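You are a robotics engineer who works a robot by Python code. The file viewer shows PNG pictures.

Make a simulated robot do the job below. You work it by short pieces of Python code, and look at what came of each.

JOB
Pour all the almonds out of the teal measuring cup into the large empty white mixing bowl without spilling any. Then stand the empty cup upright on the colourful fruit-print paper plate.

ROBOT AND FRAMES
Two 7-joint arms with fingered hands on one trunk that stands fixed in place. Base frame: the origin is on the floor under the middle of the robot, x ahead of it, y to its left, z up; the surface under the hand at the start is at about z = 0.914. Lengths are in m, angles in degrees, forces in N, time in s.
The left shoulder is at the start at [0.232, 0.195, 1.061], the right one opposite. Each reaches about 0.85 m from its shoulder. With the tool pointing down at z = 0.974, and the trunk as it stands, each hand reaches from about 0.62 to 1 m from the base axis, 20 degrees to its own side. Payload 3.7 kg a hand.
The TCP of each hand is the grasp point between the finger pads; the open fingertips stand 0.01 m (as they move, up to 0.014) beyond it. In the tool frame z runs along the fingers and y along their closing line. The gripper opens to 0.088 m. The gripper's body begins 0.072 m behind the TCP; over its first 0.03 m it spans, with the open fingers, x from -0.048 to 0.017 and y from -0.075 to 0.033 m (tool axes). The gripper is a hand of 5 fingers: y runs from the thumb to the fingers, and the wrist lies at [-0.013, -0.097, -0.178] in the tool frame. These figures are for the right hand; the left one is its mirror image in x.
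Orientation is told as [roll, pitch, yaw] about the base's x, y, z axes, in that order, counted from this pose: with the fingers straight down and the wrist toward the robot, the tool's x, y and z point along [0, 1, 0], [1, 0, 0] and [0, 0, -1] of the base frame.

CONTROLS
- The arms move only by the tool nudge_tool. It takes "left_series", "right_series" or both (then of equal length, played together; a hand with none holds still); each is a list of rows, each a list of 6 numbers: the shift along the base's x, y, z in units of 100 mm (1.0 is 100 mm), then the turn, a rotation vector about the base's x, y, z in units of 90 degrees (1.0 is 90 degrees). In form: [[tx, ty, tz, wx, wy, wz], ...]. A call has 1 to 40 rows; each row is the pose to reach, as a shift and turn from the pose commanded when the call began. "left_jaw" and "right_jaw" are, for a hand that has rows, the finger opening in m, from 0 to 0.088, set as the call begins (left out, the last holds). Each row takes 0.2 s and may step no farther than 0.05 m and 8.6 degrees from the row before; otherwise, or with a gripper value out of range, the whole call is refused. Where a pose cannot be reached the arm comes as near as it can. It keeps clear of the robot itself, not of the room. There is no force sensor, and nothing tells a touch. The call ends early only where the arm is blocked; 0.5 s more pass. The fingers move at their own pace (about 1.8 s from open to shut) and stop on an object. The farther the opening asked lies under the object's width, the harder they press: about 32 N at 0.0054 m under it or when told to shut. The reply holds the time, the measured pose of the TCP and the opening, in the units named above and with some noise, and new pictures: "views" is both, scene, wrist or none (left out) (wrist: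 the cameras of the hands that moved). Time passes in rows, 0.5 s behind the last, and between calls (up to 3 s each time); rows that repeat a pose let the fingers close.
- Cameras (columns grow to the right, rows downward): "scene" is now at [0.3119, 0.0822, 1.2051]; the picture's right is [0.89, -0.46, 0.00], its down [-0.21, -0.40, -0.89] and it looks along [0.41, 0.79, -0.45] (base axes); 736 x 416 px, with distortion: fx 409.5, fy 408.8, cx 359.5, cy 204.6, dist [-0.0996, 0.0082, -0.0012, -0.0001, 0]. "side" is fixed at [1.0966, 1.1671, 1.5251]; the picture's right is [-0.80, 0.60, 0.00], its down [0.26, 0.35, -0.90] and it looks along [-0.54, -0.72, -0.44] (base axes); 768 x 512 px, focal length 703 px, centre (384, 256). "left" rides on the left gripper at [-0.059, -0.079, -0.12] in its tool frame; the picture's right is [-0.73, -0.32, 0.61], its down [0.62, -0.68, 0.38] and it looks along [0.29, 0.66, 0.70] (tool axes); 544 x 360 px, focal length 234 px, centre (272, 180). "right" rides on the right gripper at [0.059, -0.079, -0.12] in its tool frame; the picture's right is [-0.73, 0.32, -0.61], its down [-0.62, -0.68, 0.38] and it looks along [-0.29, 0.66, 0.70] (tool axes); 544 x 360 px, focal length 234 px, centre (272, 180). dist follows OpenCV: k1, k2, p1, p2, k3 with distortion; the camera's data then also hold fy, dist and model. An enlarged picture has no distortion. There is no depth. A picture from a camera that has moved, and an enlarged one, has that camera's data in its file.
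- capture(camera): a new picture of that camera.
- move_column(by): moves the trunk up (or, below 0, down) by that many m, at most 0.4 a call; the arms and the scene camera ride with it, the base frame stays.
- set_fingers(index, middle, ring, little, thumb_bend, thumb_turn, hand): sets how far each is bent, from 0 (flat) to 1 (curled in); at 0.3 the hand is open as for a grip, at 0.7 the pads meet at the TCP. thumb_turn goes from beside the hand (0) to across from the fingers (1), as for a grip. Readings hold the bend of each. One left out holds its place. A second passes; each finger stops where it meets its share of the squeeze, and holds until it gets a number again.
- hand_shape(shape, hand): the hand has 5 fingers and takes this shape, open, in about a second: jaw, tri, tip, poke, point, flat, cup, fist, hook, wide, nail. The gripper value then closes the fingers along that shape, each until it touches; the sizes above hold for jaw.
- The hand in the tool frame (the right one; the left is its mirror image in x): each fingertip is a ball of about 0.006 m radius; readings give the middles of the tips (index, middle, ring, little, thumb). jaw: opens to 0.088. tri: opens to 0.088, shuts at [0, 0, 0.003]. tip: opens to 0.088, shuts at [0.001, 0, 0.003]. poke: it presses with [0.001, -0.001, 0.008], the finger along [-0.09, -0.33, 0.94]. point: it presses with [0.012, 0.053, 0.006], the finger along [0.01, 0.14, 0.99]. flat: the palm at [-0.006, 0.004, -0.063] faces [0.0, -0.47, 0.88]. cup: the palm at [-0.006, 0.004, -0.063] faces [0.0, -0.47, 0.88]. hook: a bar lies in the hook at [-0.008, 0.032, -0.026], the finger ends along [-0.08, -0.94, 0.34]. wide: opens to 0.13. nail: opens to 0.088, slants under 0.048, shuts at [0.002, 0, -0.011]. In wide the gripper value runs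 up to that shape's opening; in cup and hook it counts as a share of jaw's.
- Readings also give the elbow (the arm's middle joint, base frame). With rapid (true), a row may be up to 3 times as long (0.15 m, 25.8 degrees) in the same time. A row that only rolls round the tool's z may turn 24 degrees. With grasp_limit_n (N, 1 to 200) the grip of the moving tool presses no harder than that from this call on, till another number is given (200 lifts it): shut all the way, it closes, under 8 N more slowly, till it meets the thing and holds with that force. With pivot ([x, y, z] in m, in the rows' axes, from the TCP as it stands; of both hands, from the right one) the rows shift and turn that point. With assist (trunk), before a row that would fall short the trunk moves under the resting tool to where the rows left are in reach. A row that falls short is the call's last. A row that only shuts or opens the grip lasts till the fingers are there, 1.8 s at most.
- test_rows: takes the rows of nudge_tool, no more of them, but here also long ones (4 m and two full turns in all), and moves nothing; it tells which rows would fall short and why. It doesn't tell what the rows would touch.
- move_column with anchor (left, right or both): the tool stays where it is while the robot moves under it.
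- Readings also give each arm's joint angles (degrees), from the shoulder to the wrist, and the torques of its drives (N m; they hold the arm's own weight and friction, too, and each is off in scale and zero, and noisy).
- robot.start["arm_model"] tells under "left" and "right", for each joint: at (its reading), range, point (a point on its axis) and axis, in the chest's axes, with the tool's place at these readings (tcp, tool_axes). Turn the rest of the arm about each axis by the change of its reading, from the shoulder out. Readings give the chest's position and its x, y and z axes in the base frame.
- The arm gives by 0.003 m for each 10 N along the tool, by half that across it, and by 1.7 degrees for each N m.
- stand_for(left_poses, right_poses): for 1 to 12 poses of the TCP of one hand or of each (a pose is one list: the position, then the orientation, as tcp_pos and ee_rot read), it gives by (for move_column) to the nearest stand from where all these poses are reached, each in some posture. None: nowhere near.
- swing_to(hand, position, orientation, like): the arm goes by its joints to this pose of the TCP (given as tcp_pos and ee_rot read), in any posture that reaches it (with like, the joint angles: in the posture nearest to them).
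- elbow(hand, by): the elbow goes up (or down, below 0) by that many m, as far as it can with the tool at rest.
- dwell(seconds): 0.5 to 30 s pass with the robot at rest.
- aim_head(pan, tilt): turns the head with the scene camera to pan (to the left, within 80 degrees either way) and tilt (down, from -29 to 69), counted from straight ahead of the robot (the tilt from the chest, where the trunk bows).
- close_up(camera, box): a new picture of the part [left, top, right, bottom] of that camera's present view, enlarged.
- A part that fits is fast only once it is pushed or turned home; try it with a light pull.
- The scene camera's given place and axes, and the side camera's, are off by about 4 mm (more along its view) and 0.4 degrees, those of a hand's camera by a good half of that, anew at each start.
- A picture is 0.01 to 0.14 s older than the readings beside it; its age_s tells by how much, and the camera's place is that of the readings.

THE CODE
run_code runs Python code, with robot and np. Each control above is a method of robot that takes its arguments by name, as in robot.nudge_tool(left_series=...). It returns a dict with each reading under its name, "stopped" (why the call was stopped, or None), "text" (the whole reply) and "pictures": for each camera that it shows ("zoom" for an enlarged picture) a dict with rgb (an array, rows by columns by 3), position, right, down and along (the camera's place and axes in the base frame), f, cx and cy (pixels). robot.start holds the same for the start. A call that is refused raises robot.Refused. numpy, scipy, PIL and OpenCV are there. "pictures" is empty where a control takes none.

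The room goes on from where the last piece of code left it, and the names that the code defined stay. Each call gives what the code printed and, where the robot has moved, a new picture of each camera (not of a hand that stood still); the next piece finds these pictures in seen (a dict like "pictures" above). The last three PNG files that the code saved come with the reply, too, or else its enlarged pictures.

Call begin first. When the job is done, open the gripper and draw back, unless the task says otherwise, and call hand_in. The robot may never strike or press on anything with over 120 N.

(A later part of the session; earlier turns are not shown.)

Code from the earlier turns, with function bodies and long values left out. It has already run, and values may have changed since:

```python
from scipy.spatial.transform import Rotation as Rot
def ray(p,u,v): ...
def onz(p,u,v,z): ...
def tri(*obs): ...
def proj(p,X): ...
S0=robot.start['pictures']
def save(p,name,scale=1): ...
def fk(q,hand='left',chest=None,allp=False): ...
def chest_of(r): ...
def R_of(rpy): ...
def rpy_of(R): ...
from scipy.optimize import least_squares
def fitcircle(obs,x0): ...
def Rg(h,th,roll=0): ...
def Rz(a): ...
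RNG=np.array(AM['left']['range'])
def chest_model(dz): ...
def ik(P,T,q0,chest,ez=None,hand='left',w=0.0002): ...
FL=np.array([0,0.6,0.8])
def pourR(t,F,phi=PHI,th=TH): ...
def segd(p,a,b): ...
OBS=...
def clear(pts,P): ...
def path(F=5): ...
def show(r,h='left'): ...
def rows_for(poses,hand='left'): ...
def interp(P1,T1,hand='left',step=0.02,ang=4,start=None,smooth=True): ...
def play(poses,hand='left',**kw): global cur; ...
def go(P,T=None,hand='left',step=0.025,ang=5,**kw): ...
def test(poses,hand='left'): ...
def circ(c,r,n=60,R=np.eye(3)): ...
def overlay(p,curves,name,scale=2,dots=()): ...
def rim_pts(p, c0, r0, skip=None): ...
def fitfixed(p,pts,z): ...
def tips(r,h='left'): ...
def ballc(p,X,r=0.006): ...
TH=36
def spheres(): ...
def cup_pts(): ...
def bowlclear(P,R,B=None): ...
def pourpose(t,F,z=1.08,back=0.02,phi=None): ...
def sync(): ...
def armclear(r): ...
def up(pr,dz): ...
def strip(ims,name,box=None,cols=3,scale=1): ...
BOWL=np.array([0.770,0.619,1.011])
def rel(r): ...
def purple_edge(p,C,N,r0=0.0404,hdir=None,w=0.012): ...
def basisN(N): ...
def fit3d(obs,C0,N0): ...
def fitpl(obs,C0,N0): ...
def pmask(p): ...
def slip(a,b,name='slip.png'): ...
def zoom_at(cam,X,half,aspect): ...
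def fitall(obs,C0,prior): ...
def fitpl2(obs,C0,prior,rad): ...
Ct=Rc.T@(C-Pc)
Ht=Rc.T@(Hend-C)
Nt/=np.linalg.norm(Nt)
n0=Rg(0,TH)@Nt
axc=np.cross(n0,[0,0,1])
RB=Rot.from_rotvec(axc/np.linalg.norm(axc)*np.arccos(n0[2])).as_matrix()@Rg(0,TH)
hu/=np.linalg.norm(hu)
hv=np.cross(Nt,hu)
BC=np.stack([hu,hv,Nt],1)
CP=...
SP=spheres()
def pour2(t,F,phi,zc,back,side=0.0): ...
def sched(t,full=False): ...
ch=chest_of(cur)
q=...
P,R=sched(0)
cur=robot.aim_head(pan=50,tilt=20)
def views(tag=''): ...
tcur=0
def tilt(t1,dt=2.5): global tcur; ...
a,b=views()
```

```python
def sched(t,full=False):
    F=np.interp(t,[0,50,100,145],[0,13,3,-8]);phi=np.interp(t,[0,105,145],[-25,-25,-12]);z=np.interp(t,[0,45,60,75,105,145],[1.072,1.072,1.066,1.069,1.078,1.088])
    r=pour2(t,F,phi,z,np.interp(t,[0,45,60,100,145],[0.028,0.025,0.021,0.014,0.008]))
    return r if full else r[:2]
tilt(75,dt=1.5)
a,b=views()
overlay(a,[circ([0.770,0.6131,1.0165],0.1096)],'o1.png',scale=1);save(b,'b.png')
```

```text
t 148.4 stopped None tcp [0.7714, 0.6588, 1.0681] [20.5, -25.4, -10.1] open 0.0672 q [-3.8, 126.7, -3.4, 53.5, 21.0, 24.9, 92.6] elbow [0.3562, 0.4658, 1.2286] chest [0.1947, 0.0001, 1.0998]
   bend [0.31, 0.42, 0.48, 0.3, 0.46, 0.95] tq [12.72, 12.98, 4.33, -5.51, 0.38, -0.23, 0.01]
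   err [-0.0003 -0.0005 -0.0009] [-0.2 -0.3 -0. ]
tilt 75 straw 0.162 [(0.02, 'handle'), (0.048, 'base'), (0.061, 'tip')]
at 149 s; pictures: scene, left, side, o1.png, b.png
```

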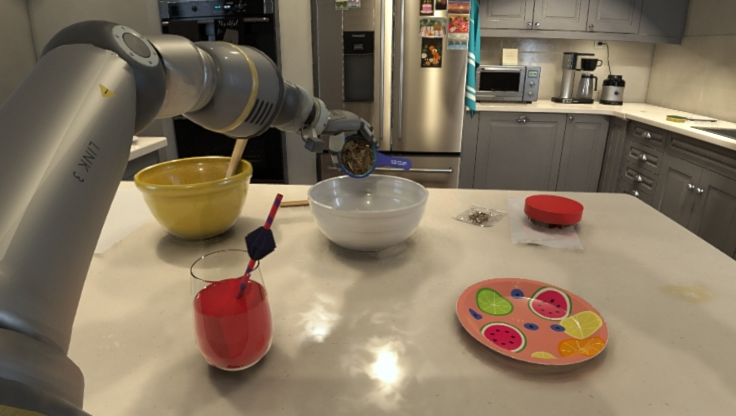

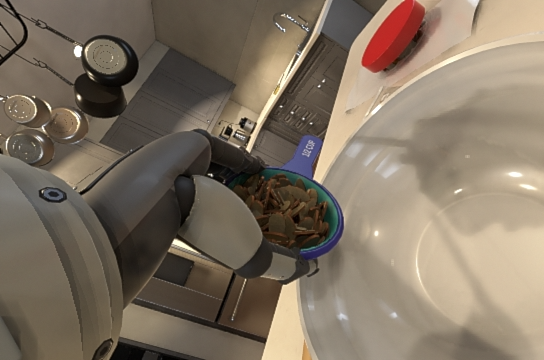

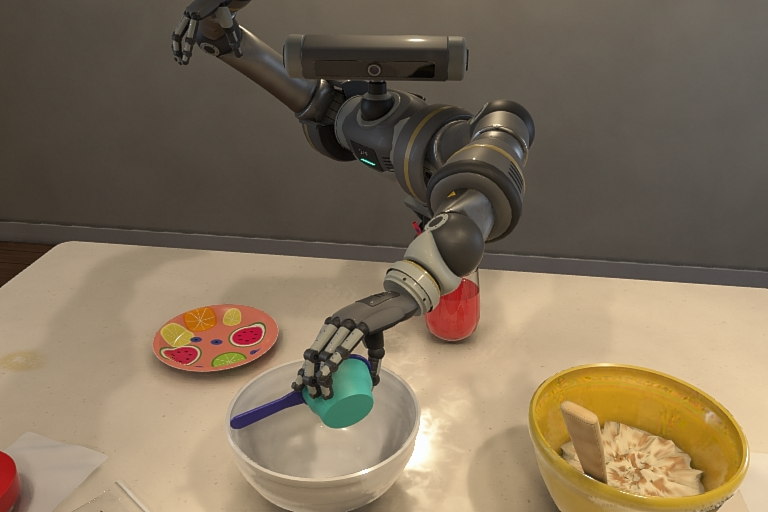

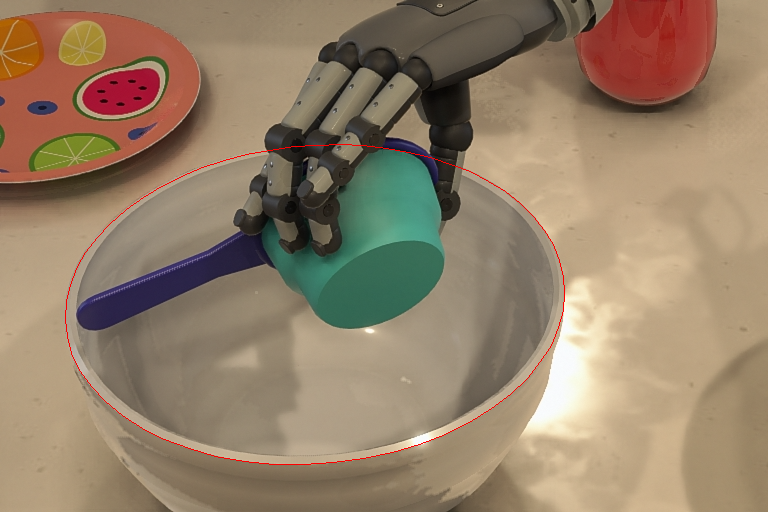

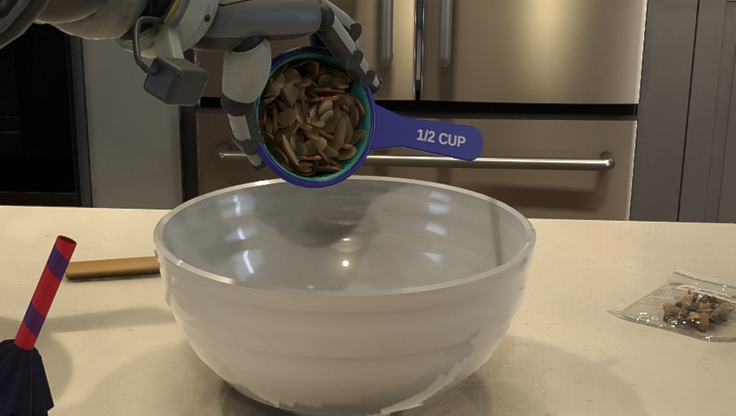

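```python
tilt(95,dt=1.0)
a,b=views()
overlay(a,[circ([0.770,0.6131,1.0165],0.1096)],'o1.png',scale=1);save(b,'b.png')
```

```text
t 153.3 stopped None tcp [0.7713, 0.6434, 1.0748] [42.8, -24.6, -30.4] open 0.0671 q [3.2, 116.3, 7.1, 64.4, 11.7, 16.5, 66.3] elbow [0.31, 0.4905, 1.2085] chest [0.1947, 0.0002, 1.0998]
   bend [0.31, 0.42, 0.48, 0.3, 0.46, 0.95] tq [11.76, 14.93, 6.86, -3.35, 0.25, -0.27, -0.01]
   err [-0.0012  0.0004 -0.0002] [ 0.  -0.1  0.1]
tilt 95 straw 0.164 [(0.021, 'handle'), (0.062, 'base'), (0.064, 'cam')]
at 154 s; pictures: scene, left, side, o1.png, b.png
```

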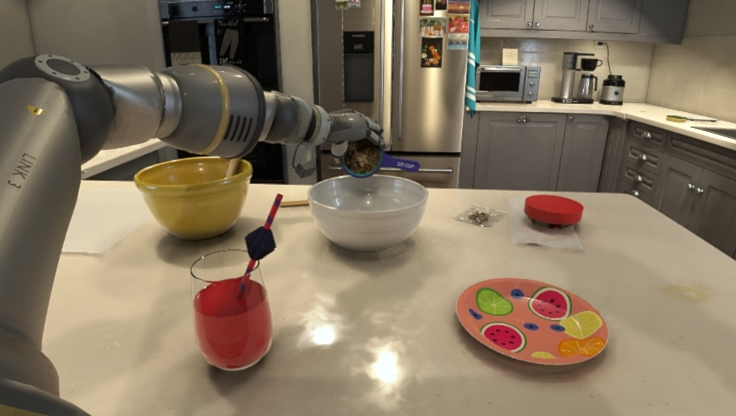

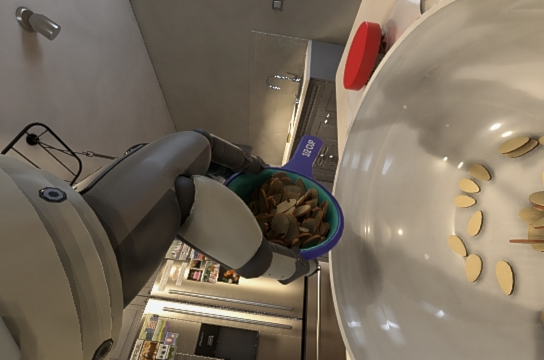

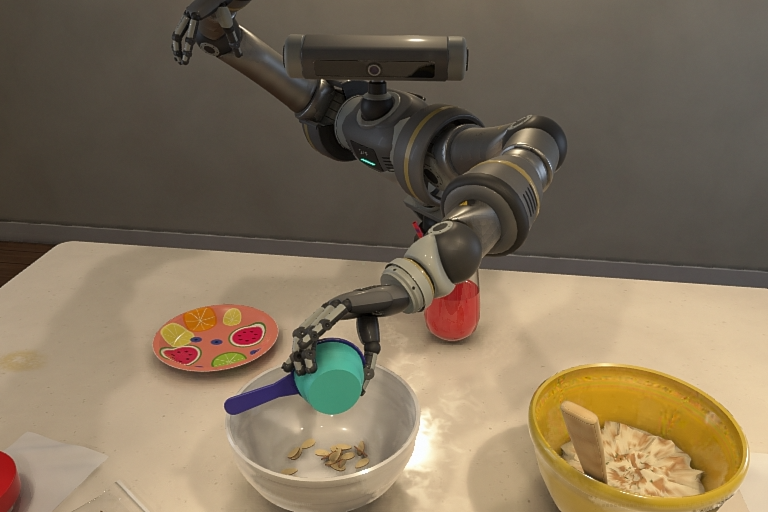

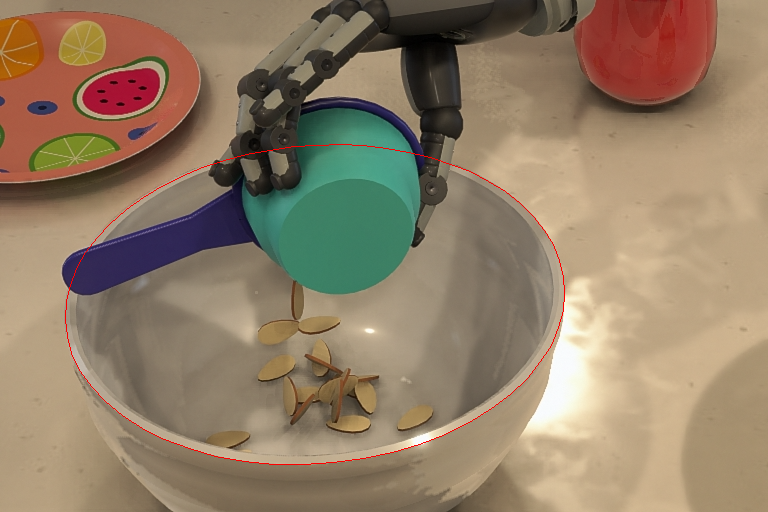

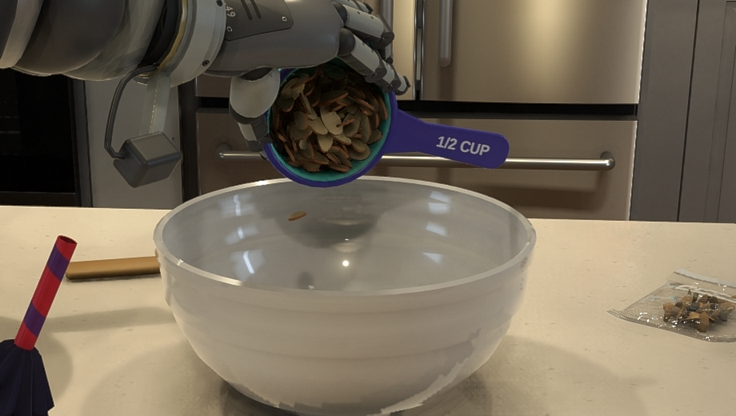

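```python
tilt(112,dt=0.6)
cur=robot.dwell(seconds=1.5)
a,b=views()
overlay(a,[circ([0.770,0.6131,1.0165],0.1096)],'o1.png',scale=1);save(b,'b.png')
```

```text
t 163.7 stopped None tcp [0.7673, 0.6278, 1.0792] [60.6, -19.6, -44.7] open 0.0671 q [5.4, 106.2, 16.7, 71.4, 2.6, 13.5, 46.7] elbow [0.2886, 0.5135, 1.1639] chest [0.1945, 0.0002, 1.0999]
   bend [0.31, 0.42, 0.48, 0.3, 0.46, 0.95] tq [9.33, 14.64, 7.67, -1.94, 0.27, -0.19, -0.02]
   err [-0.0008 -0.0023 -0.0006] [ 0.  -0.2  0.2]
tilt 112 straw 0.141 [(0.021, 'handle'), (0.049, 'cam'), (0.07, 'thumb')]
at 165 s; pictures: scene, left, side, o1.png, b.png
```

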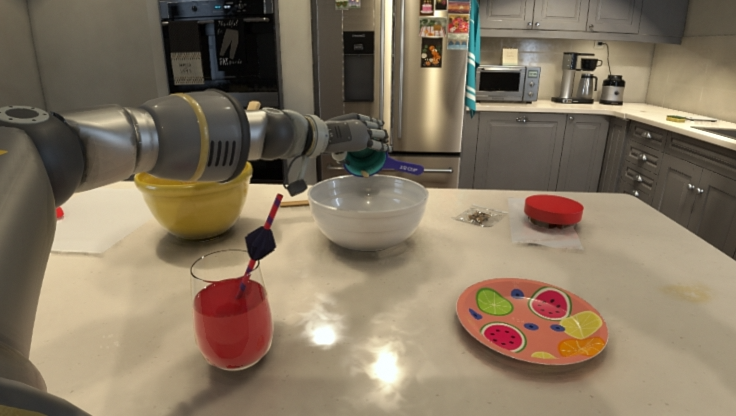

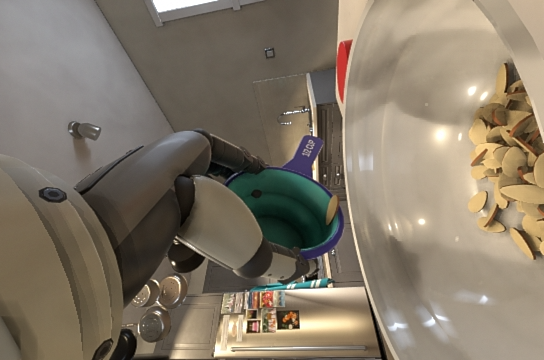

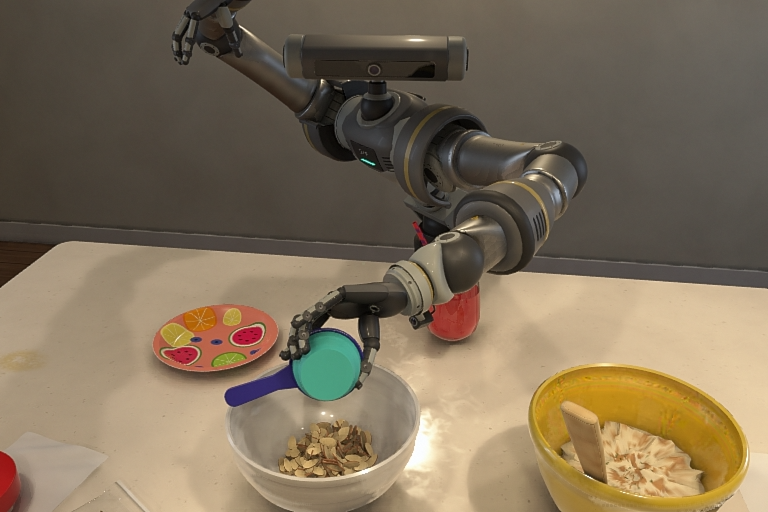

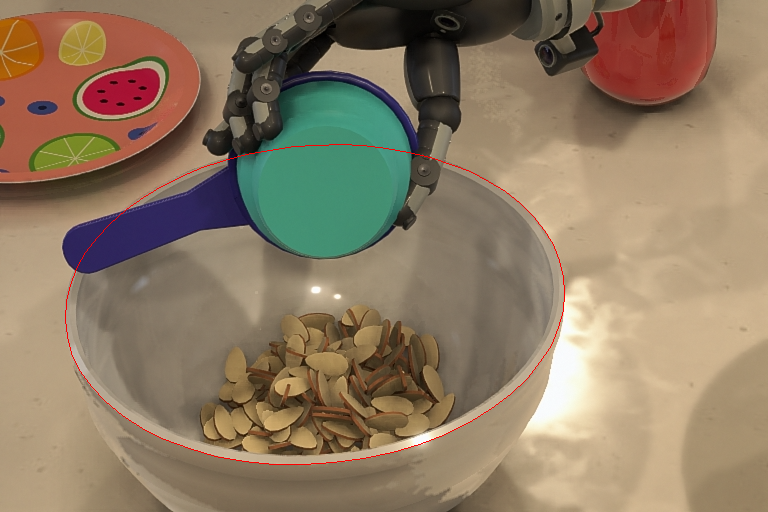

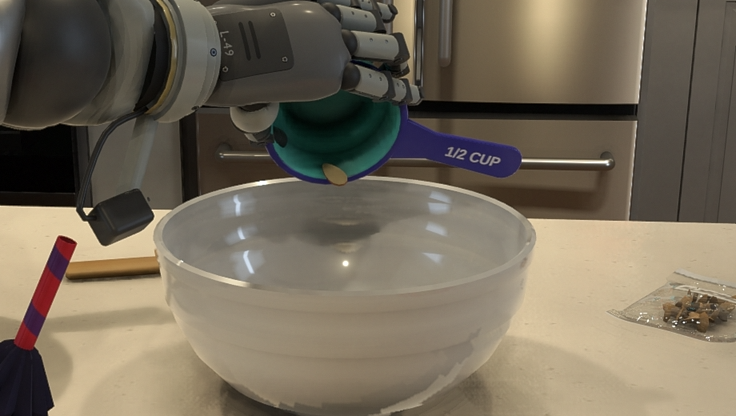

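```python
tilt(124,dt=1.5)
tilt(135,dt=1.5)
cur=robot.dwell(seconds=1.5)
a,b=views()
zl=robot.close_up(camera='left',box=[170,110,400,340])['pictures']['zoom']
overlay(a,[circ([0.770,0.6131,1.0165],0.1096)],'o1.png',scale=1);save(b,'b.png')
save(np.clip(255*(zl['rgb']/255.)**0.6,0,255).astype(np.uint8),'c.png',2)
```

```text
t 167.3 stopped None tcp [0.7622, 0.622, 1.0825] [71.5, -13.6, -52.6] open 0.0671 q [3.6, 100.0, 24.4, 74.4, -2.2, 14.5, 33.0] elbow [0.2667, 0.5212, 1.137] chest [0.1947, 0.0002, 1.0998]
   bend [0.31, 0.42, 0.48, 0.3, 0.46, 0.95] tq [9.56, 15.04, 7.97, -0.88, 0.28, -0.12, -0.02]
   err [-0.0007 -0.0003 -0.0003] [-0.4  0.1  0. ]
tilt 124 straw 0.127 [(0.02, 'handle'), (0.044, 'cam'), (0.064, 'stalk')]
t 169.2 stopped None tcp [0.7565, 0.6161, 1.0858] [82.0, -8.2, -58.3] open 0.0671 q [-4.5, 94.9, 36.0, 76.7, 2.1, 16.3, 13.1] elbow [0.2583, 0.5259, 1.1113] chest [0.1946, 0.0001, 1.0999]
   bend [0.31, 0.42, 0.48, 0.3, 0.46, 0.95] tq [8.81, 14.1, 7.95, -0.32, 0.38, 0.07, -0.02]
   err [-0.0004 -0.0004  0.0003] [-0.1 -0.1 -0.3]
tilt 135 straw 0.116 [(0.023, 'handle'), (0.04, 'cam'), (0.056, 'palm')]
at 171 s; pictures: scene, left, side, o1.png, b.png, c.png
```

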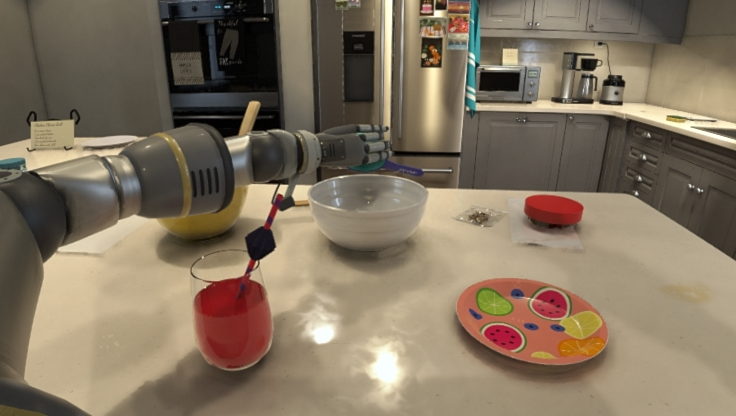

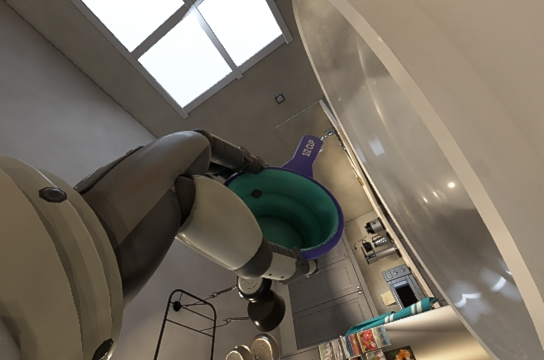

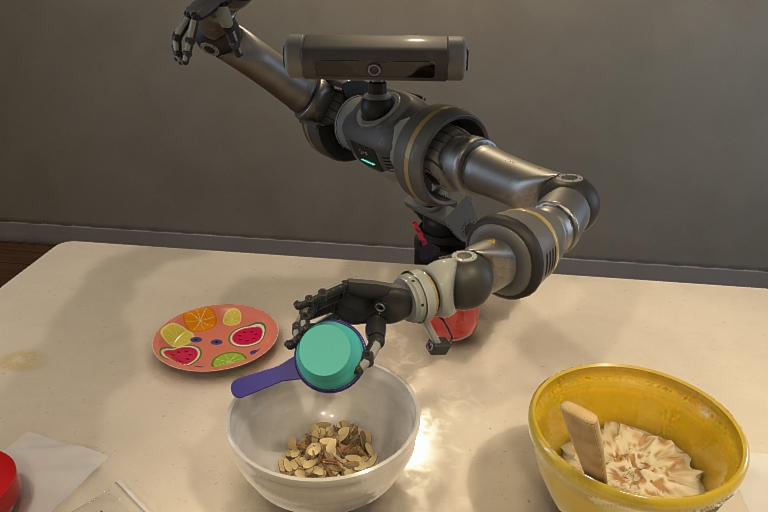

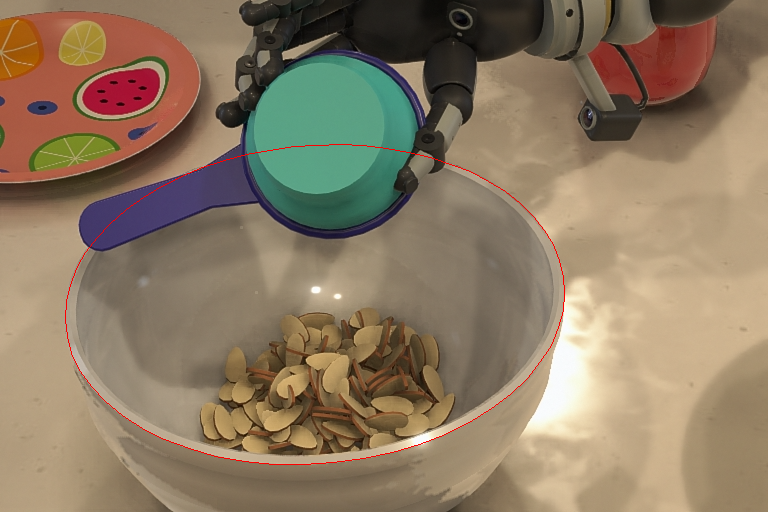

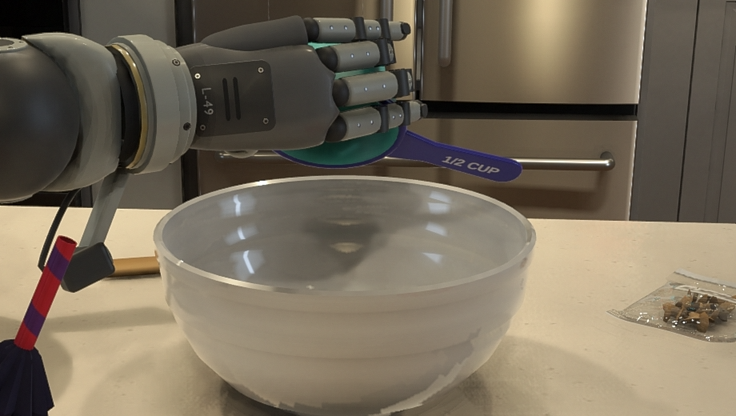

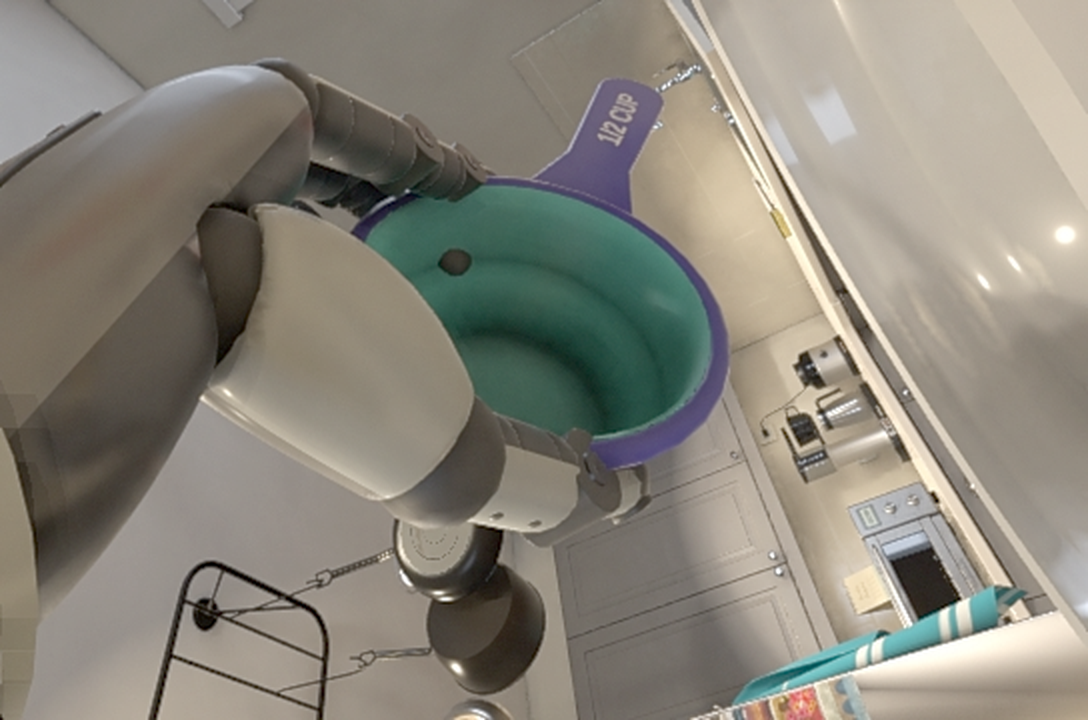

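```python
print(proj(zl,tips(cur))*2)
go(*up(sched(135),0.012),step=0.008)
for t1,t0 in ((110,135),(82,110)):
    play([up(sched(t),0.012) for t in np.linspace(t0,t1,10)[1:]]);print(armclear(cur))
tcur=82
Pc=np.array(cur['left_tcp_pos'])
zC=zoom_at('scene',Pc,62,1)
save(np.clip(255*(zC['rgb']/255.)**0.6,0,255).astype(np.uint8),'c.png',1.5)
```

```text
[[483.7156 187.6805]
 [455.1143 266.98  ]
 [415.9702 314.7757]
 [315.2064 268.9539]
 [619.9976 491.9832]]
t 171.8 stopped None tcp [0.7572, 0.6157, 1.099] [81.9, -8.2, -58.3] open 0.0671 q [-0.9, 95.5, 33.6, 76.4, -2.1, 16.5, 17.9] elbow [0.2609, 0.5249, 1.1188] chest [0.1947, 0.0002, 1.0998]
   bend [0.31, 0.42, 0.48, 0.3, 0.46, 0.95] tq [9.02, 14.59, 7.64, -0.57, 0.21, -0.01, 0.05]
   err [ 0.0003 -0.0008  0.0015] [-0.2 -0.  -0.3]
t 173.9 stopped None tcp [0.7676, 0.6297, 1.0921] [58.5, -20.3, -43.6] open 0.0671 q [6.8, 108.3, 14.7, 70.0, 1.3, 14.8, 52.1] elbow [0.2872, 0.5073, 1.1783] chest [0.1946, -0.0, 1.0999]
   bend [0.31, 0.42, 0.48, 0.3, 0.46, 0.95] tq [9.95, 14.68, 7.4, -2.14, 0.2, -0.2, -0.03]
   err [-0.0012 -0.0019  0.0009] [ 0.1  0.1 -0.2]
0.152
t 176.2 stopped None tcp [0.7712, 0.6529, 1.0843] [28.6, -25.2, -17.8] open 0.067 q [0.0, 124.5, -0.7, 56.9, 16.1, 22.7, 85.5] elbow [0.339, 0.4701, 1.229] chest [0.1946, 0.0002, 1.0999]
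   bend [0.31, 0.42, 0.48, 0.3, 0.46, 0.95] tq [12.31, 13.29, 4.71, -4.4, 0.27, -0.3, -0.03]
   err [-0.0018 -0.0008  0.0012] [ 0.2  0.  -0. ]
0.168
at 176 s; pictures: scene, left, side, c.png
```

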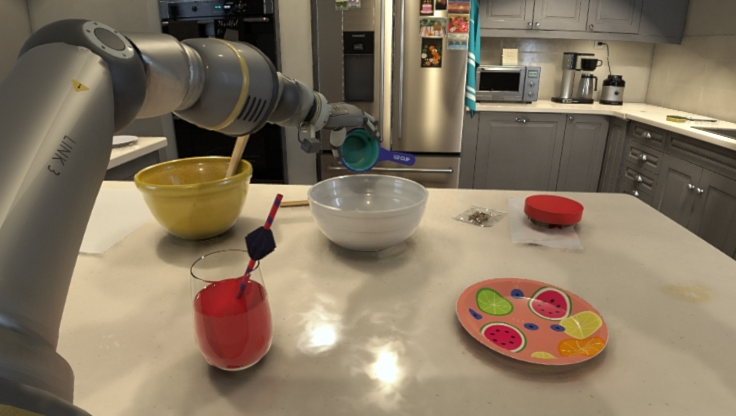

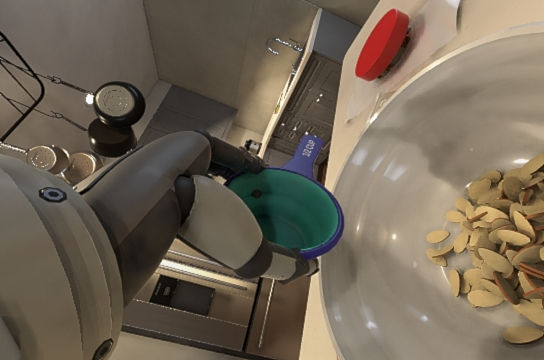

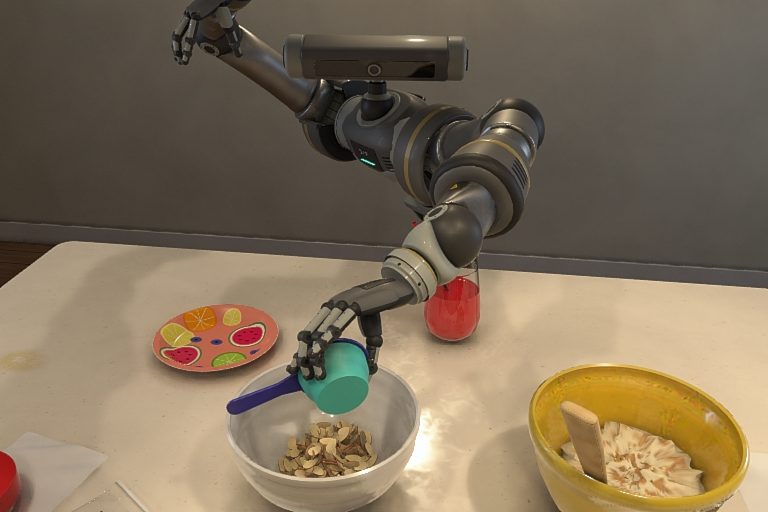

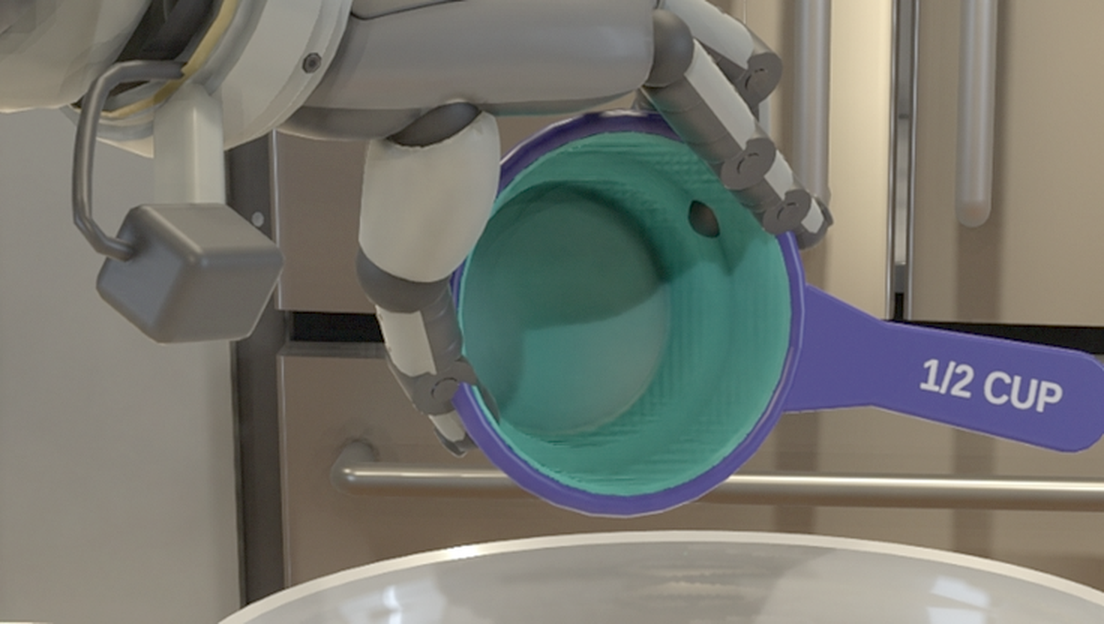

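```python
poses=[]
for s in np.linspace(0,1,19)[1:]:
    t=82*(1-s);P,R=sched(t);w=min(1,2*s)
    poses.append(((1-w)*(P+[0,0,0.012])+w*np.array([0.755,0.635,1.105]),R))
test(poses)
play(poses);print(armclear(cur))
PL=np.array([0.756,0.27,0.918])
for dz in (0.03,0.08,0.13,0.17):
  ch=chest_model(dz)
  for h in (-50,-30,-10,10):
    R=Rz(h)@RB;P=PL+[0,0,0.0415]-R@Ct;out=[]
    for ez in (1.15,1.22,1.30):
        q,e,er,pts=ik(P,R,[-10,135,10,105,150,40,50],ch,ez=ez)
        out.append('%s e%.3f el%s c%.3f'%(q.round(0).astype(int),e,pts[3].round(2),clear(pts,P)))
    print(dz,h,*out,sep='\n    ')
```

```text
every row is in reach
left fingertips at the last pose, as now bent (base frame): [[0.792, 0.664, 1.112], [0.778, 0.662, 1.097], [0.768, 0.665, 1.087], [0.764, 0.693, 1.088], [0.735, 0.606, 1.106]]
t 180.2 stopped None tcp [0.7553, 0.6341, 1.1069] [-54.5, -3.8, 45.9] open 0.067 q [-2.0, 130.1, -18.7, 51.1, 43.2, 40.2, 161.0] elbow [0.3558, 0.4553, 1.2406] chest [0.1946, -0.0, 1.0999]
   bend [0.31, 0.42, 0.48, 0.3, 0.46, 0.95] tq [11.83, 13.42, 3.0, -5.72, 0.54, -0.15, -0.07]
   err [ 0.0003 -0.0009  0.0019] [ 0.1 -0.1 -0.1]
0.176
0.03
    -50
    [ -6 139   5 117 163  35  34] e0.000 el[0.4  0.41 1.27] c0.067
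    [ -6 141   4 117 163  36  36] e0.000 el[0.4  0.4  1.27] c0.073
    [ -6 146   0 117 160  37  44] e0.000 el[0.41 0.38 1.29] c0.087
0.03
    -30
    [ -9 146   1 119 163  48  49] e0.005 el[0.42 0.38 1.28] c0.085
    [ -9 146   1 119 163  48  49] e0.005 el[0.42 0.38 1.28] c0.086
    [ -9 146   1 119 163  48  49] e0.005 el[0.42 0.38 1.28] c0.086
0.03
    -10
    [-12 146   2 120 163  55  55] e0.011 el[0.43 0.38 1.27] c0.083
    [-12 146   2 120 163  55  55] e0.011 el[0.43 0.38 1.27] c0.083
    [-12 146   2 120 163  55  55] e0.011 el[0.43 0.38 1.27] c0.083
0.03
    10
    [-14 146   2 119 163  60  62] e0.016 el[0.43 0.38 1.26] c0.080
    [-14 146   2 119 163  59  62] e0.016 el[0.43 0.38 1.26] c0.080
    [-14 146   2 119 163  59  62] e0.016 el[0.43 0.38 1.26] c0.080
0.08
    -50
    [-31 135  18 106 163  34  27] e0.000 el[0.39 0.42 1.26] c0.057
    [-30 137  15 106 163  35  30] e0.000 el[0.39 0.42 1.27] c0.065
    [-28 146   7 106 158  38  45] e0.000 el[0.41 0.38 1.29] c0.088
0.08
    -30
    [-31 146   8 108 163  48  48] e0.004 el[0.42 0.38 1.28] c0.088
    [-31 146   8 108 163  48  48] e0.004 el[0.42 0.38 1.28] c0.088
    [-31 146   8 108 163  48  48] e0.004 el[0.42 0.38 1.28] c0.089
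0.08
    -10
    [-65 126  55 109 163  74  12] e0.007 el[0.39 0.45 1.13] c0.043
    [-65 126  55 109 163  74  12] e0.007 el[0.39 0.45 1.13] c0.043
    [-34 146   9 108 163  55  54] e0.009 el[0.43 0.38 1.26] c0.085
0.08
    10
    [-65 131  52 107 163  85  17] e0.011 el[0.41 0.43 1.13] c0.049
    [-65 131  52 107 163  85  17] e0.011 el[0.41 0.43 1.13] c0.049
    [-65 131  52 107 163  85  17] e0.011 el[0.41 0.43 1.13] c0.049
0.13
    -50
    [-59 133  36  92 163  30  19] e0.000 el[0.37 0.43 1.24] c0.051
    [-57 135  32  92 163  31  22] e0.000 el[0.37 0.42 1.25] c0.058
    [-51 146  15  93 156  35  45] e0.000 el[0.4  0.37 1.28] c0.087
0.13
    -30
    [-54 146  18  94 163  46  45] e0.004 el[0.4  0.37 1.27] c0.090
    [-54 146  18  94 163  46  45] e0.004 el[0.4  0.37 1.27] c0.090
    [-54 146  17  94 163  46  45] e0.004 el[0.4  0.37 1.27] c0.090
0.13
    -10
    [-65 138  35  95 163  58  35] e0.008 el[0.39 0.41 1.21] c0.068
    [-65 138  35  95 163  58  35] e0.008 el[0.39 0.41 1.21] c0.068
    [-65 138  35  95 163  58  35] e0.008 el[0.39 0.41 1.21] c0.068
0.13
    10
    [-65 139  33  95 163  62  42] e0.013 el[0.39 0.4  1.21] c0.070
    [-65 139  33  95 163  62  42] e0.013 el[0.39 0.4  1.21] c0.070
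    [-65 139  33  95 163  62  42] e0.013 el[0.39 0.4  1.21] c0.070
0.17
    -50
    [-65 146  22  82 160  25  38] e0.013 el[0.38 0.37 1.29] c0.093
    [-65 146  22  82 160  25  38] e0.013 el[0.38 0.37 1.29] c0.093
    [-65 146  22  82 161  25  38] e0.013 el[0.38 0.37 1.29] c0.093
0.17
    -30
    [-65 146  22  84 163  31  44] e0.020 el[0.38 0.37 1.29] c0.093
    [-65 146  22  84 163  31  44] e0.020 el[0.38 0.37 1.29] c0.093
    [-65 146  22  84 163  31  44] e0.020 el[0.38 0.37 1.29] c0.093
0.17
    -10
    [-65 146  21  85 163  32  53] e0.025 el[0.38 0.37 1.29] c0.092
    [-65 146  21  85 163  32  53] e0.025 el[0.38 0.37 1.29] c0.092
    [-65 146  21  85 163  32  53] e0.025 el[0.38 0.37 1.29] c0.092
0.17
    10
    [-65 146  20  85 163  31  64] e0.030 el[0.38 0.37 1.29] c0.090
    [-65 146  20  85 163  31  64] e0.030 el[0.38 0.37 1.29] c0.090
    [-65 146  20  85 163  31  64] e0.030 el[0.38 0.37 1.29] c0.090
at 180 s; pictures: scene, left, side
```

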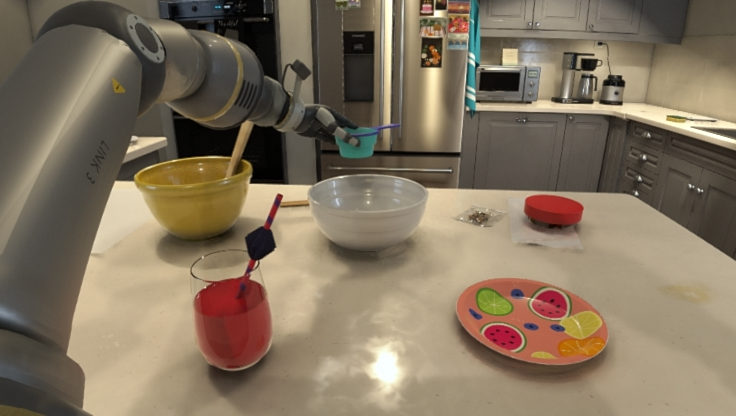

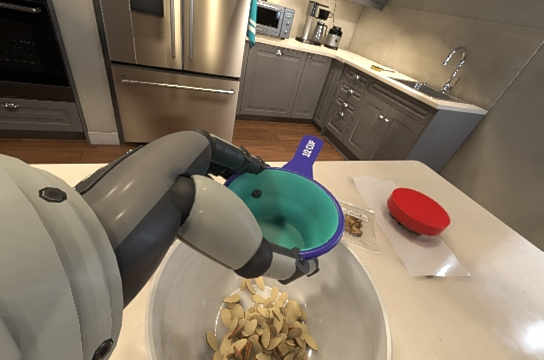

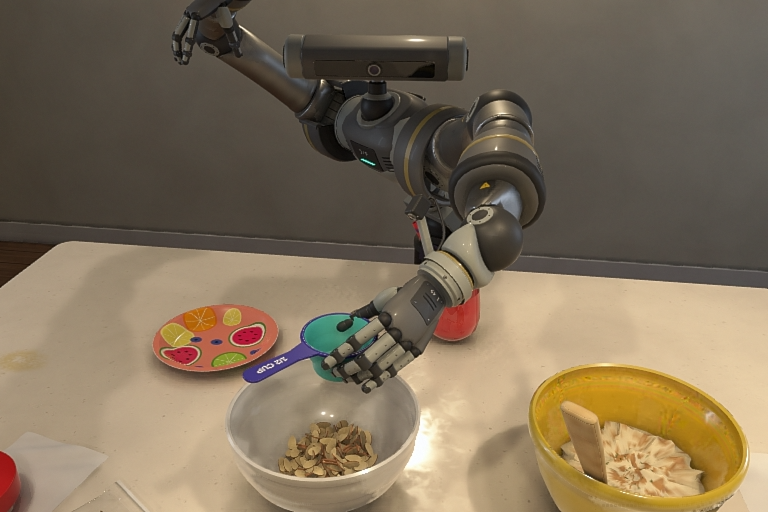

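```python
def arm_sph(pts):
    L=[]
    for s in np.linspace(0.25,1,6): L.append((pts[1]+(pts[3]-pts[1])*s,0.05))
    L.append((pts[3]+(pts[4]-pts[3])*0.5,0.045))
    for s,r in((0,0.045),(0.2,0.055),(0.4,0.065),(0.6,0.068),(0.8,0.045),(1,0.042)): L.append((pts[4]+(pts[5]-pts[4])*s,r))
    L.append((pts[6],0.04));return L
def free(pts):
    A=arm_sph(pts)
    return min(np.linalg.norm(c-o)-r for c,r in A for o in OBS),min(c[2]-r-0.914 for c,r in A)
def ikq(P,T,q0,ch,wq=0.0):
    def f(q):
        p,t=fk(q,'left',ch);return np.r_[(p-P)*10,Rot.from_matrix(t@T.T).as_rotvec(),1e-5*(q-q0)]
    s=least_squares(f,q0,bounds=(RNG[:,0]+4,RNG[:,1]-4),max_nfev=40);p,t,pts,_=fk(s.x,'left',ch,True)
    return s.x,np.linalg.norm(p-P)+0.1*np.linalg.norm(Rot.from_matrix(t@T.T).as_rotvec()),pts
rs=np.random.RandomState(1)
import time;T0=time.time()
for dz in (0.03,0.10,0.18):
  ch=chest_model(dz)
  for h in (-60,-40,-20):
    R=Rz(h)@RB;P=PL+[0,0,0.0415]-R@Ct;res=[]
    for k in range(22):
        q,e,pts=ikq(P,R,rs.uniform(RNG[:,0]+5,RNG[:,1]-5),ch)
        if e<0.001: res.append((min(free(pts)),free(pts),q,pts[3]))
    res.sort(key=lambda r:-r[0]);print(dz,h,len(res))
    for r in res[:3]: print('   ',np.round(r[1],3),r[2].round(0),r[3].round(2))
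print(time.time()-T0)
```

```text
0.03 -60 21
    [-0.     0.057] [ -6. 143.  -1. 112. 137.  31.  57.] [0.4  0.4  1.28]
    [-0.017  0.057] [ -6. 136.   4. 112. 143.  26.  45.] [0.39 0.43 1.26]
    [-0.017  0.057] [ -6. 136.   4. 112. 143.  26.  44.] [0.39 0.43 1.26]
0.03 -40 19
    [0.035 0.057] [  -7.  143.    8.  120.    2.  -45. -153.] [0.41 0.39 1.28]
    [0.034 0.057] [  -7.  143.    8.  120.    2.  -45. -153.] [0.41 0.39 1.28]
    [ 0.004 -0.002] [ 69.  61. -35. 120.  21. -63. 119.] [0.34 0.48 0.96]
0.03 -20 16
    [0.025 0.002] [ 82.  54. -51. 121.   9. -88. 136.] [0.38 0.45 0.97]
    [-0.002  0.057] [-43. 122.  62. 121.  21. -79. 168.] [0.41 0.46 1.13]
    [-0.002  0.057] [-43. 122.  62. 121.  21. -79. 168.] [0.41 0.46 1.13]
0.1 -60 19
    [0.085 0.057] [129. -10. 140.  96. -34. -69. -68.] [0.48 0.15 1.25]
    [-0.003  0.001] [  48.   45.  -20.   96. -133.   42. -112.] [0.29 0.42 0.96]
    [-0.006  0.005] [ 49.  46. -21.  96.  47. -41.  70.] [0.29 0.43 0.97]
0.1 -40 13
    [0.032 0.057] [ -40.  142.   19.  104.   -2.  -44. -155.] [0.4  0.39 1.27]
    [0.001 0.03 ] [ 56.  51. -38. 104.  13. -52. 116.] [0.3  0.44 0.99]
    [0.001 0.03 ] [ 56.  51. -38. 104.  13. -52. 116.] [0.3  0.44 0.99]
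0.1 -20 16
    [0.066 0.057] [ -47.  143.   33.  105. -159.   65.   14.] [0.42 0.38 1.25]
    [0.062 0.057] [ -48.  142.   35.  105. -159.   65.   12.] [0.42 0.39 1.24]
    [0.05  0.057] [ 130.   41. -141.  105. -160.   67.    8.] [0.41 0.4  1.23]
0.18 -60 18
    [0.084 0.057] [ 92. -12. 124.  69. -21. -62. -53.] [0.42 0.15 1.2 ]
    [0.071 0.057] [100.  -4. 143.  69. 148.  56. 114.] [0.42 0.19 1.25]
    [0.071 0.057] [100.  -4. 143.  69. -32. -56. -66.] [0.42 0.19 1.25]
0.18 -40 12
    [0.129 0.037] [ 46. -17.  43.  79.   5. -46.  17.] [0.31 0.12 1.01]
    [0.047 0.035] [ 38.  28. -22.  79.   9. -39.  93.] [0.26 0.34 1.01]
    [0.048 0.034] [ 38.  27. -21.  79.   9. -39.  91.] [0.26 0.34 1.01]
0.18 -20 17
    [0.091 0.058] [ 103.   28. -143.   79. -160.   54.   15.] [0.39 0.33 1.26]
    [0.091 0.058] [ 103.   28. -143.   79. -160.   54.   15.] [0.39 0.33 1.26]
    [0.091 0.058] [ 103.   28. -143.   79. -160.   54.   15.] [0.39 0.33 1.26]
22.863566160202026
at 180 s; pictures: none, as the robot has not moved
```

```python
def margin(q): return np.minimum(q-RNG[:,0],RNG[:,1]-q).min()
for dz in (0.03,0.08,0.13,0.17):
  ch=chest_model(dz)
  for h in (-15,0,15):
    R=Rz(h)@RB;P=PL+[0,0,0.0415]-R@Ct
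    for nm,q0 in (('A',[-35,140,25,105,-150,75,14]),('B',[115,35,-135,95,-150,70,14])):
      out=[]
      for ez in (1.15,1.2,1.25):
        q,e,er,pts=ik(P,R,q0,ch,ez=ez)
        if e<0.001: out.append('%s el%s f%.3f m%.0f'%(q.round(0).astype(int),pts[3].round(2),free(pts)[0],margin(q)))
      print(dz,h,nm,*out,sep='\n    ')
print([onz(S0['side'],u,v,0.914) for u,v in ((75,241),(420,263),(768,288))])
```

```text
0.03
    -15
    A
    [ -37  128   54  120 -154   83   -4] el[0.43 0.44 1.15] f-0.001 m10
    [ -25  134   39  120 -151   78    5] el[0.43 0.42 1.2 ] f0.032 m13
    [ -17  144   26  120 -147   71   16] el[0.44 0.38 1.25] f0.077 m3
0.03
    -15
    B
    [ 143   53 -125  120 -155   83   -5] el[0.42 0.44 1.15] f-0.002 m9
    [ 154   46 -140  120 -151   78    5] el[0.43 0.42 1.2 ] f0.031 m7
    [ 158   42 -146  120 -149   76    9] el[0.44 0.41 1.22] f0.049 m1
0.03
    0
    A
    [ -40  136   58  115 -145   97    3] el[0.46 0.41 1.15] f0.004 m11
    [ -29  142   44  115 -139   91   12] el[0.47 0.38 1.2 ] f0.052 m5
    [ -25  146   38  115 -136   87   16] el[0.47 0.37 1.22] f0.077 m1
0.03
    0
    B
    [ 140   44 -121  115 -146   98    3] el[0.46 0.41 1.15] f0.002 m17
    [ 150   38 -136  115 -139   91   12] el[0.47 0.38 1.2 ] f0.050 m11
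    [ 157   31 -146  115 -134   84   19] el[0.47 0.35 1.24] f0.095 m1
0.03
    15
    A
    [ -42  144   60  106 -135  108   11] el[0.49 0.37 1.15] f0.021 m3
    [ -38  146   55  106 -131  105   14] el[0.49 0.36 1.17] f0.038 m1
    [ -37  146   54  106 -131  104   14] el[0.49 0.36 1.17] f0.039 m1
0.03
    15
    B
    [ 138   36 -119  106 -135  108   11] el[0.49 0.37 1.15] f0.019 m7
    [ 148   30 -134  106 -126   99   18] el[0.49 0.34 1.2 ] f0.071 m13
    [ 156   22 -146  106 -117   89   24] el[0.49 0.3  1.24] f0.129 m1
0.08
    -15
    A
    [ -60  130   63  109 -161   79   -6] el[0.41 0.43 1.15] f0.016 m3
    [ -48  136   46  109 -157   75    4] el[0.42 0.41 1.2 ] f0.038 m7
    [ -39  145   31  109 -152   70   16] el[0.44 0.37 1.25] f0.079 m2
0.08
    -15
    B
    [ 119   50 -116  109 -161   79   -7] el[0.41 0.43 1.15] f0.015 m3
    [ 132   44 -133  109 -157   76    4] el[0.42 0.41 1.2 ] f0.037 m7
    [ 140   37 -146  109 -153   71   13] el[0.43 0.38 1.24] f0.070 m1
0.08
    0
    A
    [ -61  139   64  103 -153   94    1] el[0.44 0.39 1.15] f0.024 m5
    [ -50  144   49  103 -145   88   10] el[0.45 0.37 1.2 ] f0.062 m3
    [ -48  146   45  103 -143   86   12] el[0.45 0.36 1.21] f0.073 m1
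0.08
    0
    B
    [ 119   42 -115  103 -153   94    0] el[0.44 0.4  1.15] f0.023 m11
    [ 130   36 -131  103 -145   88   10] el[0.45 0.37 1.2 ] f0.061 m16
    [ 139   27 -146  103 -137   80   20] el[0.46 0.33 1.25] f0.113 m1
0.08
    15
    A
    [ -64  146   69   94 -145  105    5] el[0.46 0.36 1.14] f0.032 m1
    [ -63  146   68   94 -145  104    6] el[0.46 0.36 1.15] f0.033 m1
    [ -62  146   67   95 -144  104    6] el[0.46 0.36 1.15] f0.034 m1
0.08
    15
    B
    [ 118   33 -114   94 -143  104    7] el[0.47 0.35 1.15] f0.038 m11
    [ 128   28 -130   94 -132   96   16] el[0.47 0.33 1.2 ] f0.083 m17
    [ 137   18 -146   94 -120   86   23] el[0.48 0.28 1.25] f0.146 m1
0.13
    -15
    A
    [ -65  142   47   95 -159   69    7] el[0.41 0.38 1.22] f0.062 m1
    [ -65  142   47   95 -159   69    7] el[0.41 0.38 1.22] f0.062 m1
    [ -61  146   39   95 -156   67   12] el[0.42 0.37 1.24] f0.078 m1
0.13
    -15
    B
    [ 106   42 -119   95 -163   72   -2] el[0.39 0.4  1.18] f0.041 m1
    [ 110   40 -126   95 -161   71    2] el[0.4  0.39 1.2 ] f0.049 m3
    [ 121   32 -144   95 -155   66   15] el[0.42 0.36 1.25] f0.085 m3
0.13
    0
    A
0.13
    0
    B
    [  99   37 -108   89 -159   88   -3] el[0.41 0.37 1.15] f0.053 m5
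    [ 110   32 -126   89 -150   83    7] el[0.43 0.35 1.2 ] f0.078 m14
    [ 120   24 -143   89 -139   75   18] el[0.44 0.31 1.25] f0.127 m4
0.13
    15
    A
0.13
    15
    B
    [  99   28 -109   78 -150   98    3] el[0.44 0.33 1.15] f0.075 m14
    [ 110   23 -127   78 -136   91   12] el[0.45 0.3  1.2 ] f0.109 m20
    [ 118   14 -146   78 -122   80   20] el[0.46 0.26 1.24] f0.166 m1
0.17
    -15
    A
0.17
    -15
    B
    [  95   35 -122   81 -163   65    1] el[0.38 0.37 1.21] f0.069 m1
    [  96   35 -123   82 -163   65    2] el[0.38 0.37 1.21] f0.070 m1
    [ 105   28 -141   82 -156   61   14] el[0.4  0.33 1.25] f0.096 m6
0.17
    0
    A
0.17
    0
    B
    [  85   31 -104   74 -163   80   -5] el[0.39 0.34 1.16] f0.086 m1
    [  95   27 -122   74 -152   77    5] el[0.4  0.33 1.2 ] f0.103 m12
    [ 105   19 -143   74 -139   69   16] el[0.42 0.29 1.25] f0.143 m4
0.17
    15
    A
0.17
    15
    B
    [  85   22 -104   61 -156   90   -1] el[0.41 0.29 1.15] f0.120 m8
    [  95   17 -126   61 -137   83    9] el[0.42 0.27 1.2 ] f0.145 m21
    [ 102   10 -146   61 -121   75   16] el[0.43 0.24 1.23] f0.184 m1
[array([ 0.8221, -0.2743,  0.914 ]), array([0.3133, 0.2304, 0.914 ]), array([-0.1284,  0.6846,  0.914 ])]
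at 180 s; pictures: none, as the robot has not moved
```

```python
go([0.66,0.56,1.25],step=0.03);print(armclear(cur))
cur=robot.move_column(by=0.125);cur=robot.dwell(seconds=1);show(cur);sync();print(cur['chest axes'])
ch=chest_of(cur);q_now=np.array(cur['left_joint angles'])
HP=8;RP=Rz(HP)@RB
Pp=PL+[0,0,0.0415]-RP@Ct
q=[102,24,-125,75,-142,85,9]
for z in (Pp[2],1.05,1.15,1.25,1.3):
    q,e,er,pts=ik(np.array([Pp[0],Pp[1],z]),RP,q,ch);print(z,q.round(0),round(e,4),pts[3].round(2),np.round(free(pts),3))
def simswing(q0,q1,n=11):
    for s in np.linspace(0,1,n):
        p,t,pp,_=fk(np.array(q0)+(np.array(q1)-q0)*s,'left',ch,True);print('%.1f'%s,'tcp',p.round(2),'el',pp[3].round(2),'wr',pp[5].round(2),'cup up %.2f'%(t@Nt)[2],np.round(free(pp),3))
simswing(q_now,q)
```

```text
t 182.6 stopped None tcp [0.662, 0.5602, 1.2513] [-54.5, -3.8, 45.9] open 0.067 q [31.8, 146.7, -36.1, 76.7, 34.9, 39.6, 171.9] elbow [0.2478, 0.3922, 1.3577] chest [0.1967, 0.0004, 1.0994]
   bend [0.31, 0.42, 0.48, 0.3, 0.46, 0.95] tq [7.01, 13.12, 3.54, -6.16, 0.52, -0.27, -0.01]
   err [0.002  0.0002 0.0013] [ 0.1 -0.1 -0.1]
0.259
t 185.0 stopped None tcp [0.6605, 0.5596, 1.3231] [-54.7, -3.8, 45.8] open 0.067 q [4.5, 146.8, -31.6, 65.8, 41.7, 41.4, 172.4] elbow [0.2457, 0.3888, 1.4187] chest [0.1311, 0.0005, 1.1723]
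   bend [0.31, 0.42, 0.48, 0.3, 0.46, 0.95] tq [10.31, 12.76, 2.29, -6.26, 0.53, -0.12, 0.0]
[[0.9412, 0.0, -0.3378], [0.0, 1.0, -0.0001], [0.3378, 0.0001, 0.9412]]
0.9479732487492059 [ 116.   32. -123.   91. -143.   93.    8.] 0.0 [0.45 0.35 1.18] [0.066 0.057]
1.05 [ 127.   35. -119.   96. -137.   96.   -0.] 0.0 [0.43 0.36 1.24] [0.102 0.159]
1.15 [ 136.   35. -115.   95. -132.   99.  -10.] 0.0 [0.41 0.37 1.28] [0.145 0.231]
1.25 [ 144.   33. -111.   88. -126.  100.  -22.] 0.0 [0.4  0.36 1.32] [0.188 0.24 ]
1.3 [ 147.   31. -110.   82. -124.  101.  -28.] 0.0 [0.39 0.34 1.34] [0.21  0.245]
0.0 tcp [0.66 0.56 1.32] el [0.25 0.39 1.42] wr [0.48 0.59 1.41] cup up 1.00 [0.264 0.265]
0.1 tcp [0.55 0.63 1.26] el [0.18 0.44 1.39] wr [0.39 0.67 1.37] cup up 0.96 [0.291 0.257]
0.2 tcp [0.48 0.66 1.16] el [0.13 0.48 1.33] wr [0.34 0.71 1.29] cup up 0.87 [0.265 0.243]
0.3 tcp [0.46 0.64 1.05] el [0.12 0.51 1.26] wr [0.34 0.72 1.19] cup up 0.76 [0.207 0.206]
0.4 tcp [0.47 0.59 0.96] el [0.14 0.53 1.2 ] wr [0.38 0.69 1.12] cup up 0.61 [0.138 0.129]
0.5 tcp [0.51 0.53 0.92] el [0.18 0.53 1.16] wr [0.46 0.64 1.08] cup up 0.41 [0.077 0.089]
0.6 tcp [0.58 0.47 0.91] el [0.25 0.51 1.14] wr [0.55 0.55 1.09] cup up 0.21 [0.022 0.092]
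0.7 tcp [0.65 0.42 0.95] el [0.31 0.49 1.15] wr [0.62 0.46 1.14] cup up 0.19 [-0.005  0.138]
0.8 tcp [0.71 0.37 1.03] el [0.37 0.45 1.2 ] wr [0.66 0.35 1.22] cup up 0.44 [0.041 0.21 ]
0.9 tcp [0.75 0.32 1.15] el [0.39 0.4  1.26] wr [0.65 0.24 1.31] cup up 0.81 [0.128 0.226]
1.0 tcp [0.75 0.26 1.3 ] el [0.39 0.34 1.34] wr [0.62 0.14 1.39] cup up 1.00 [0.21  0.245]
at 185 s; pictures: scene, right, left, side
```

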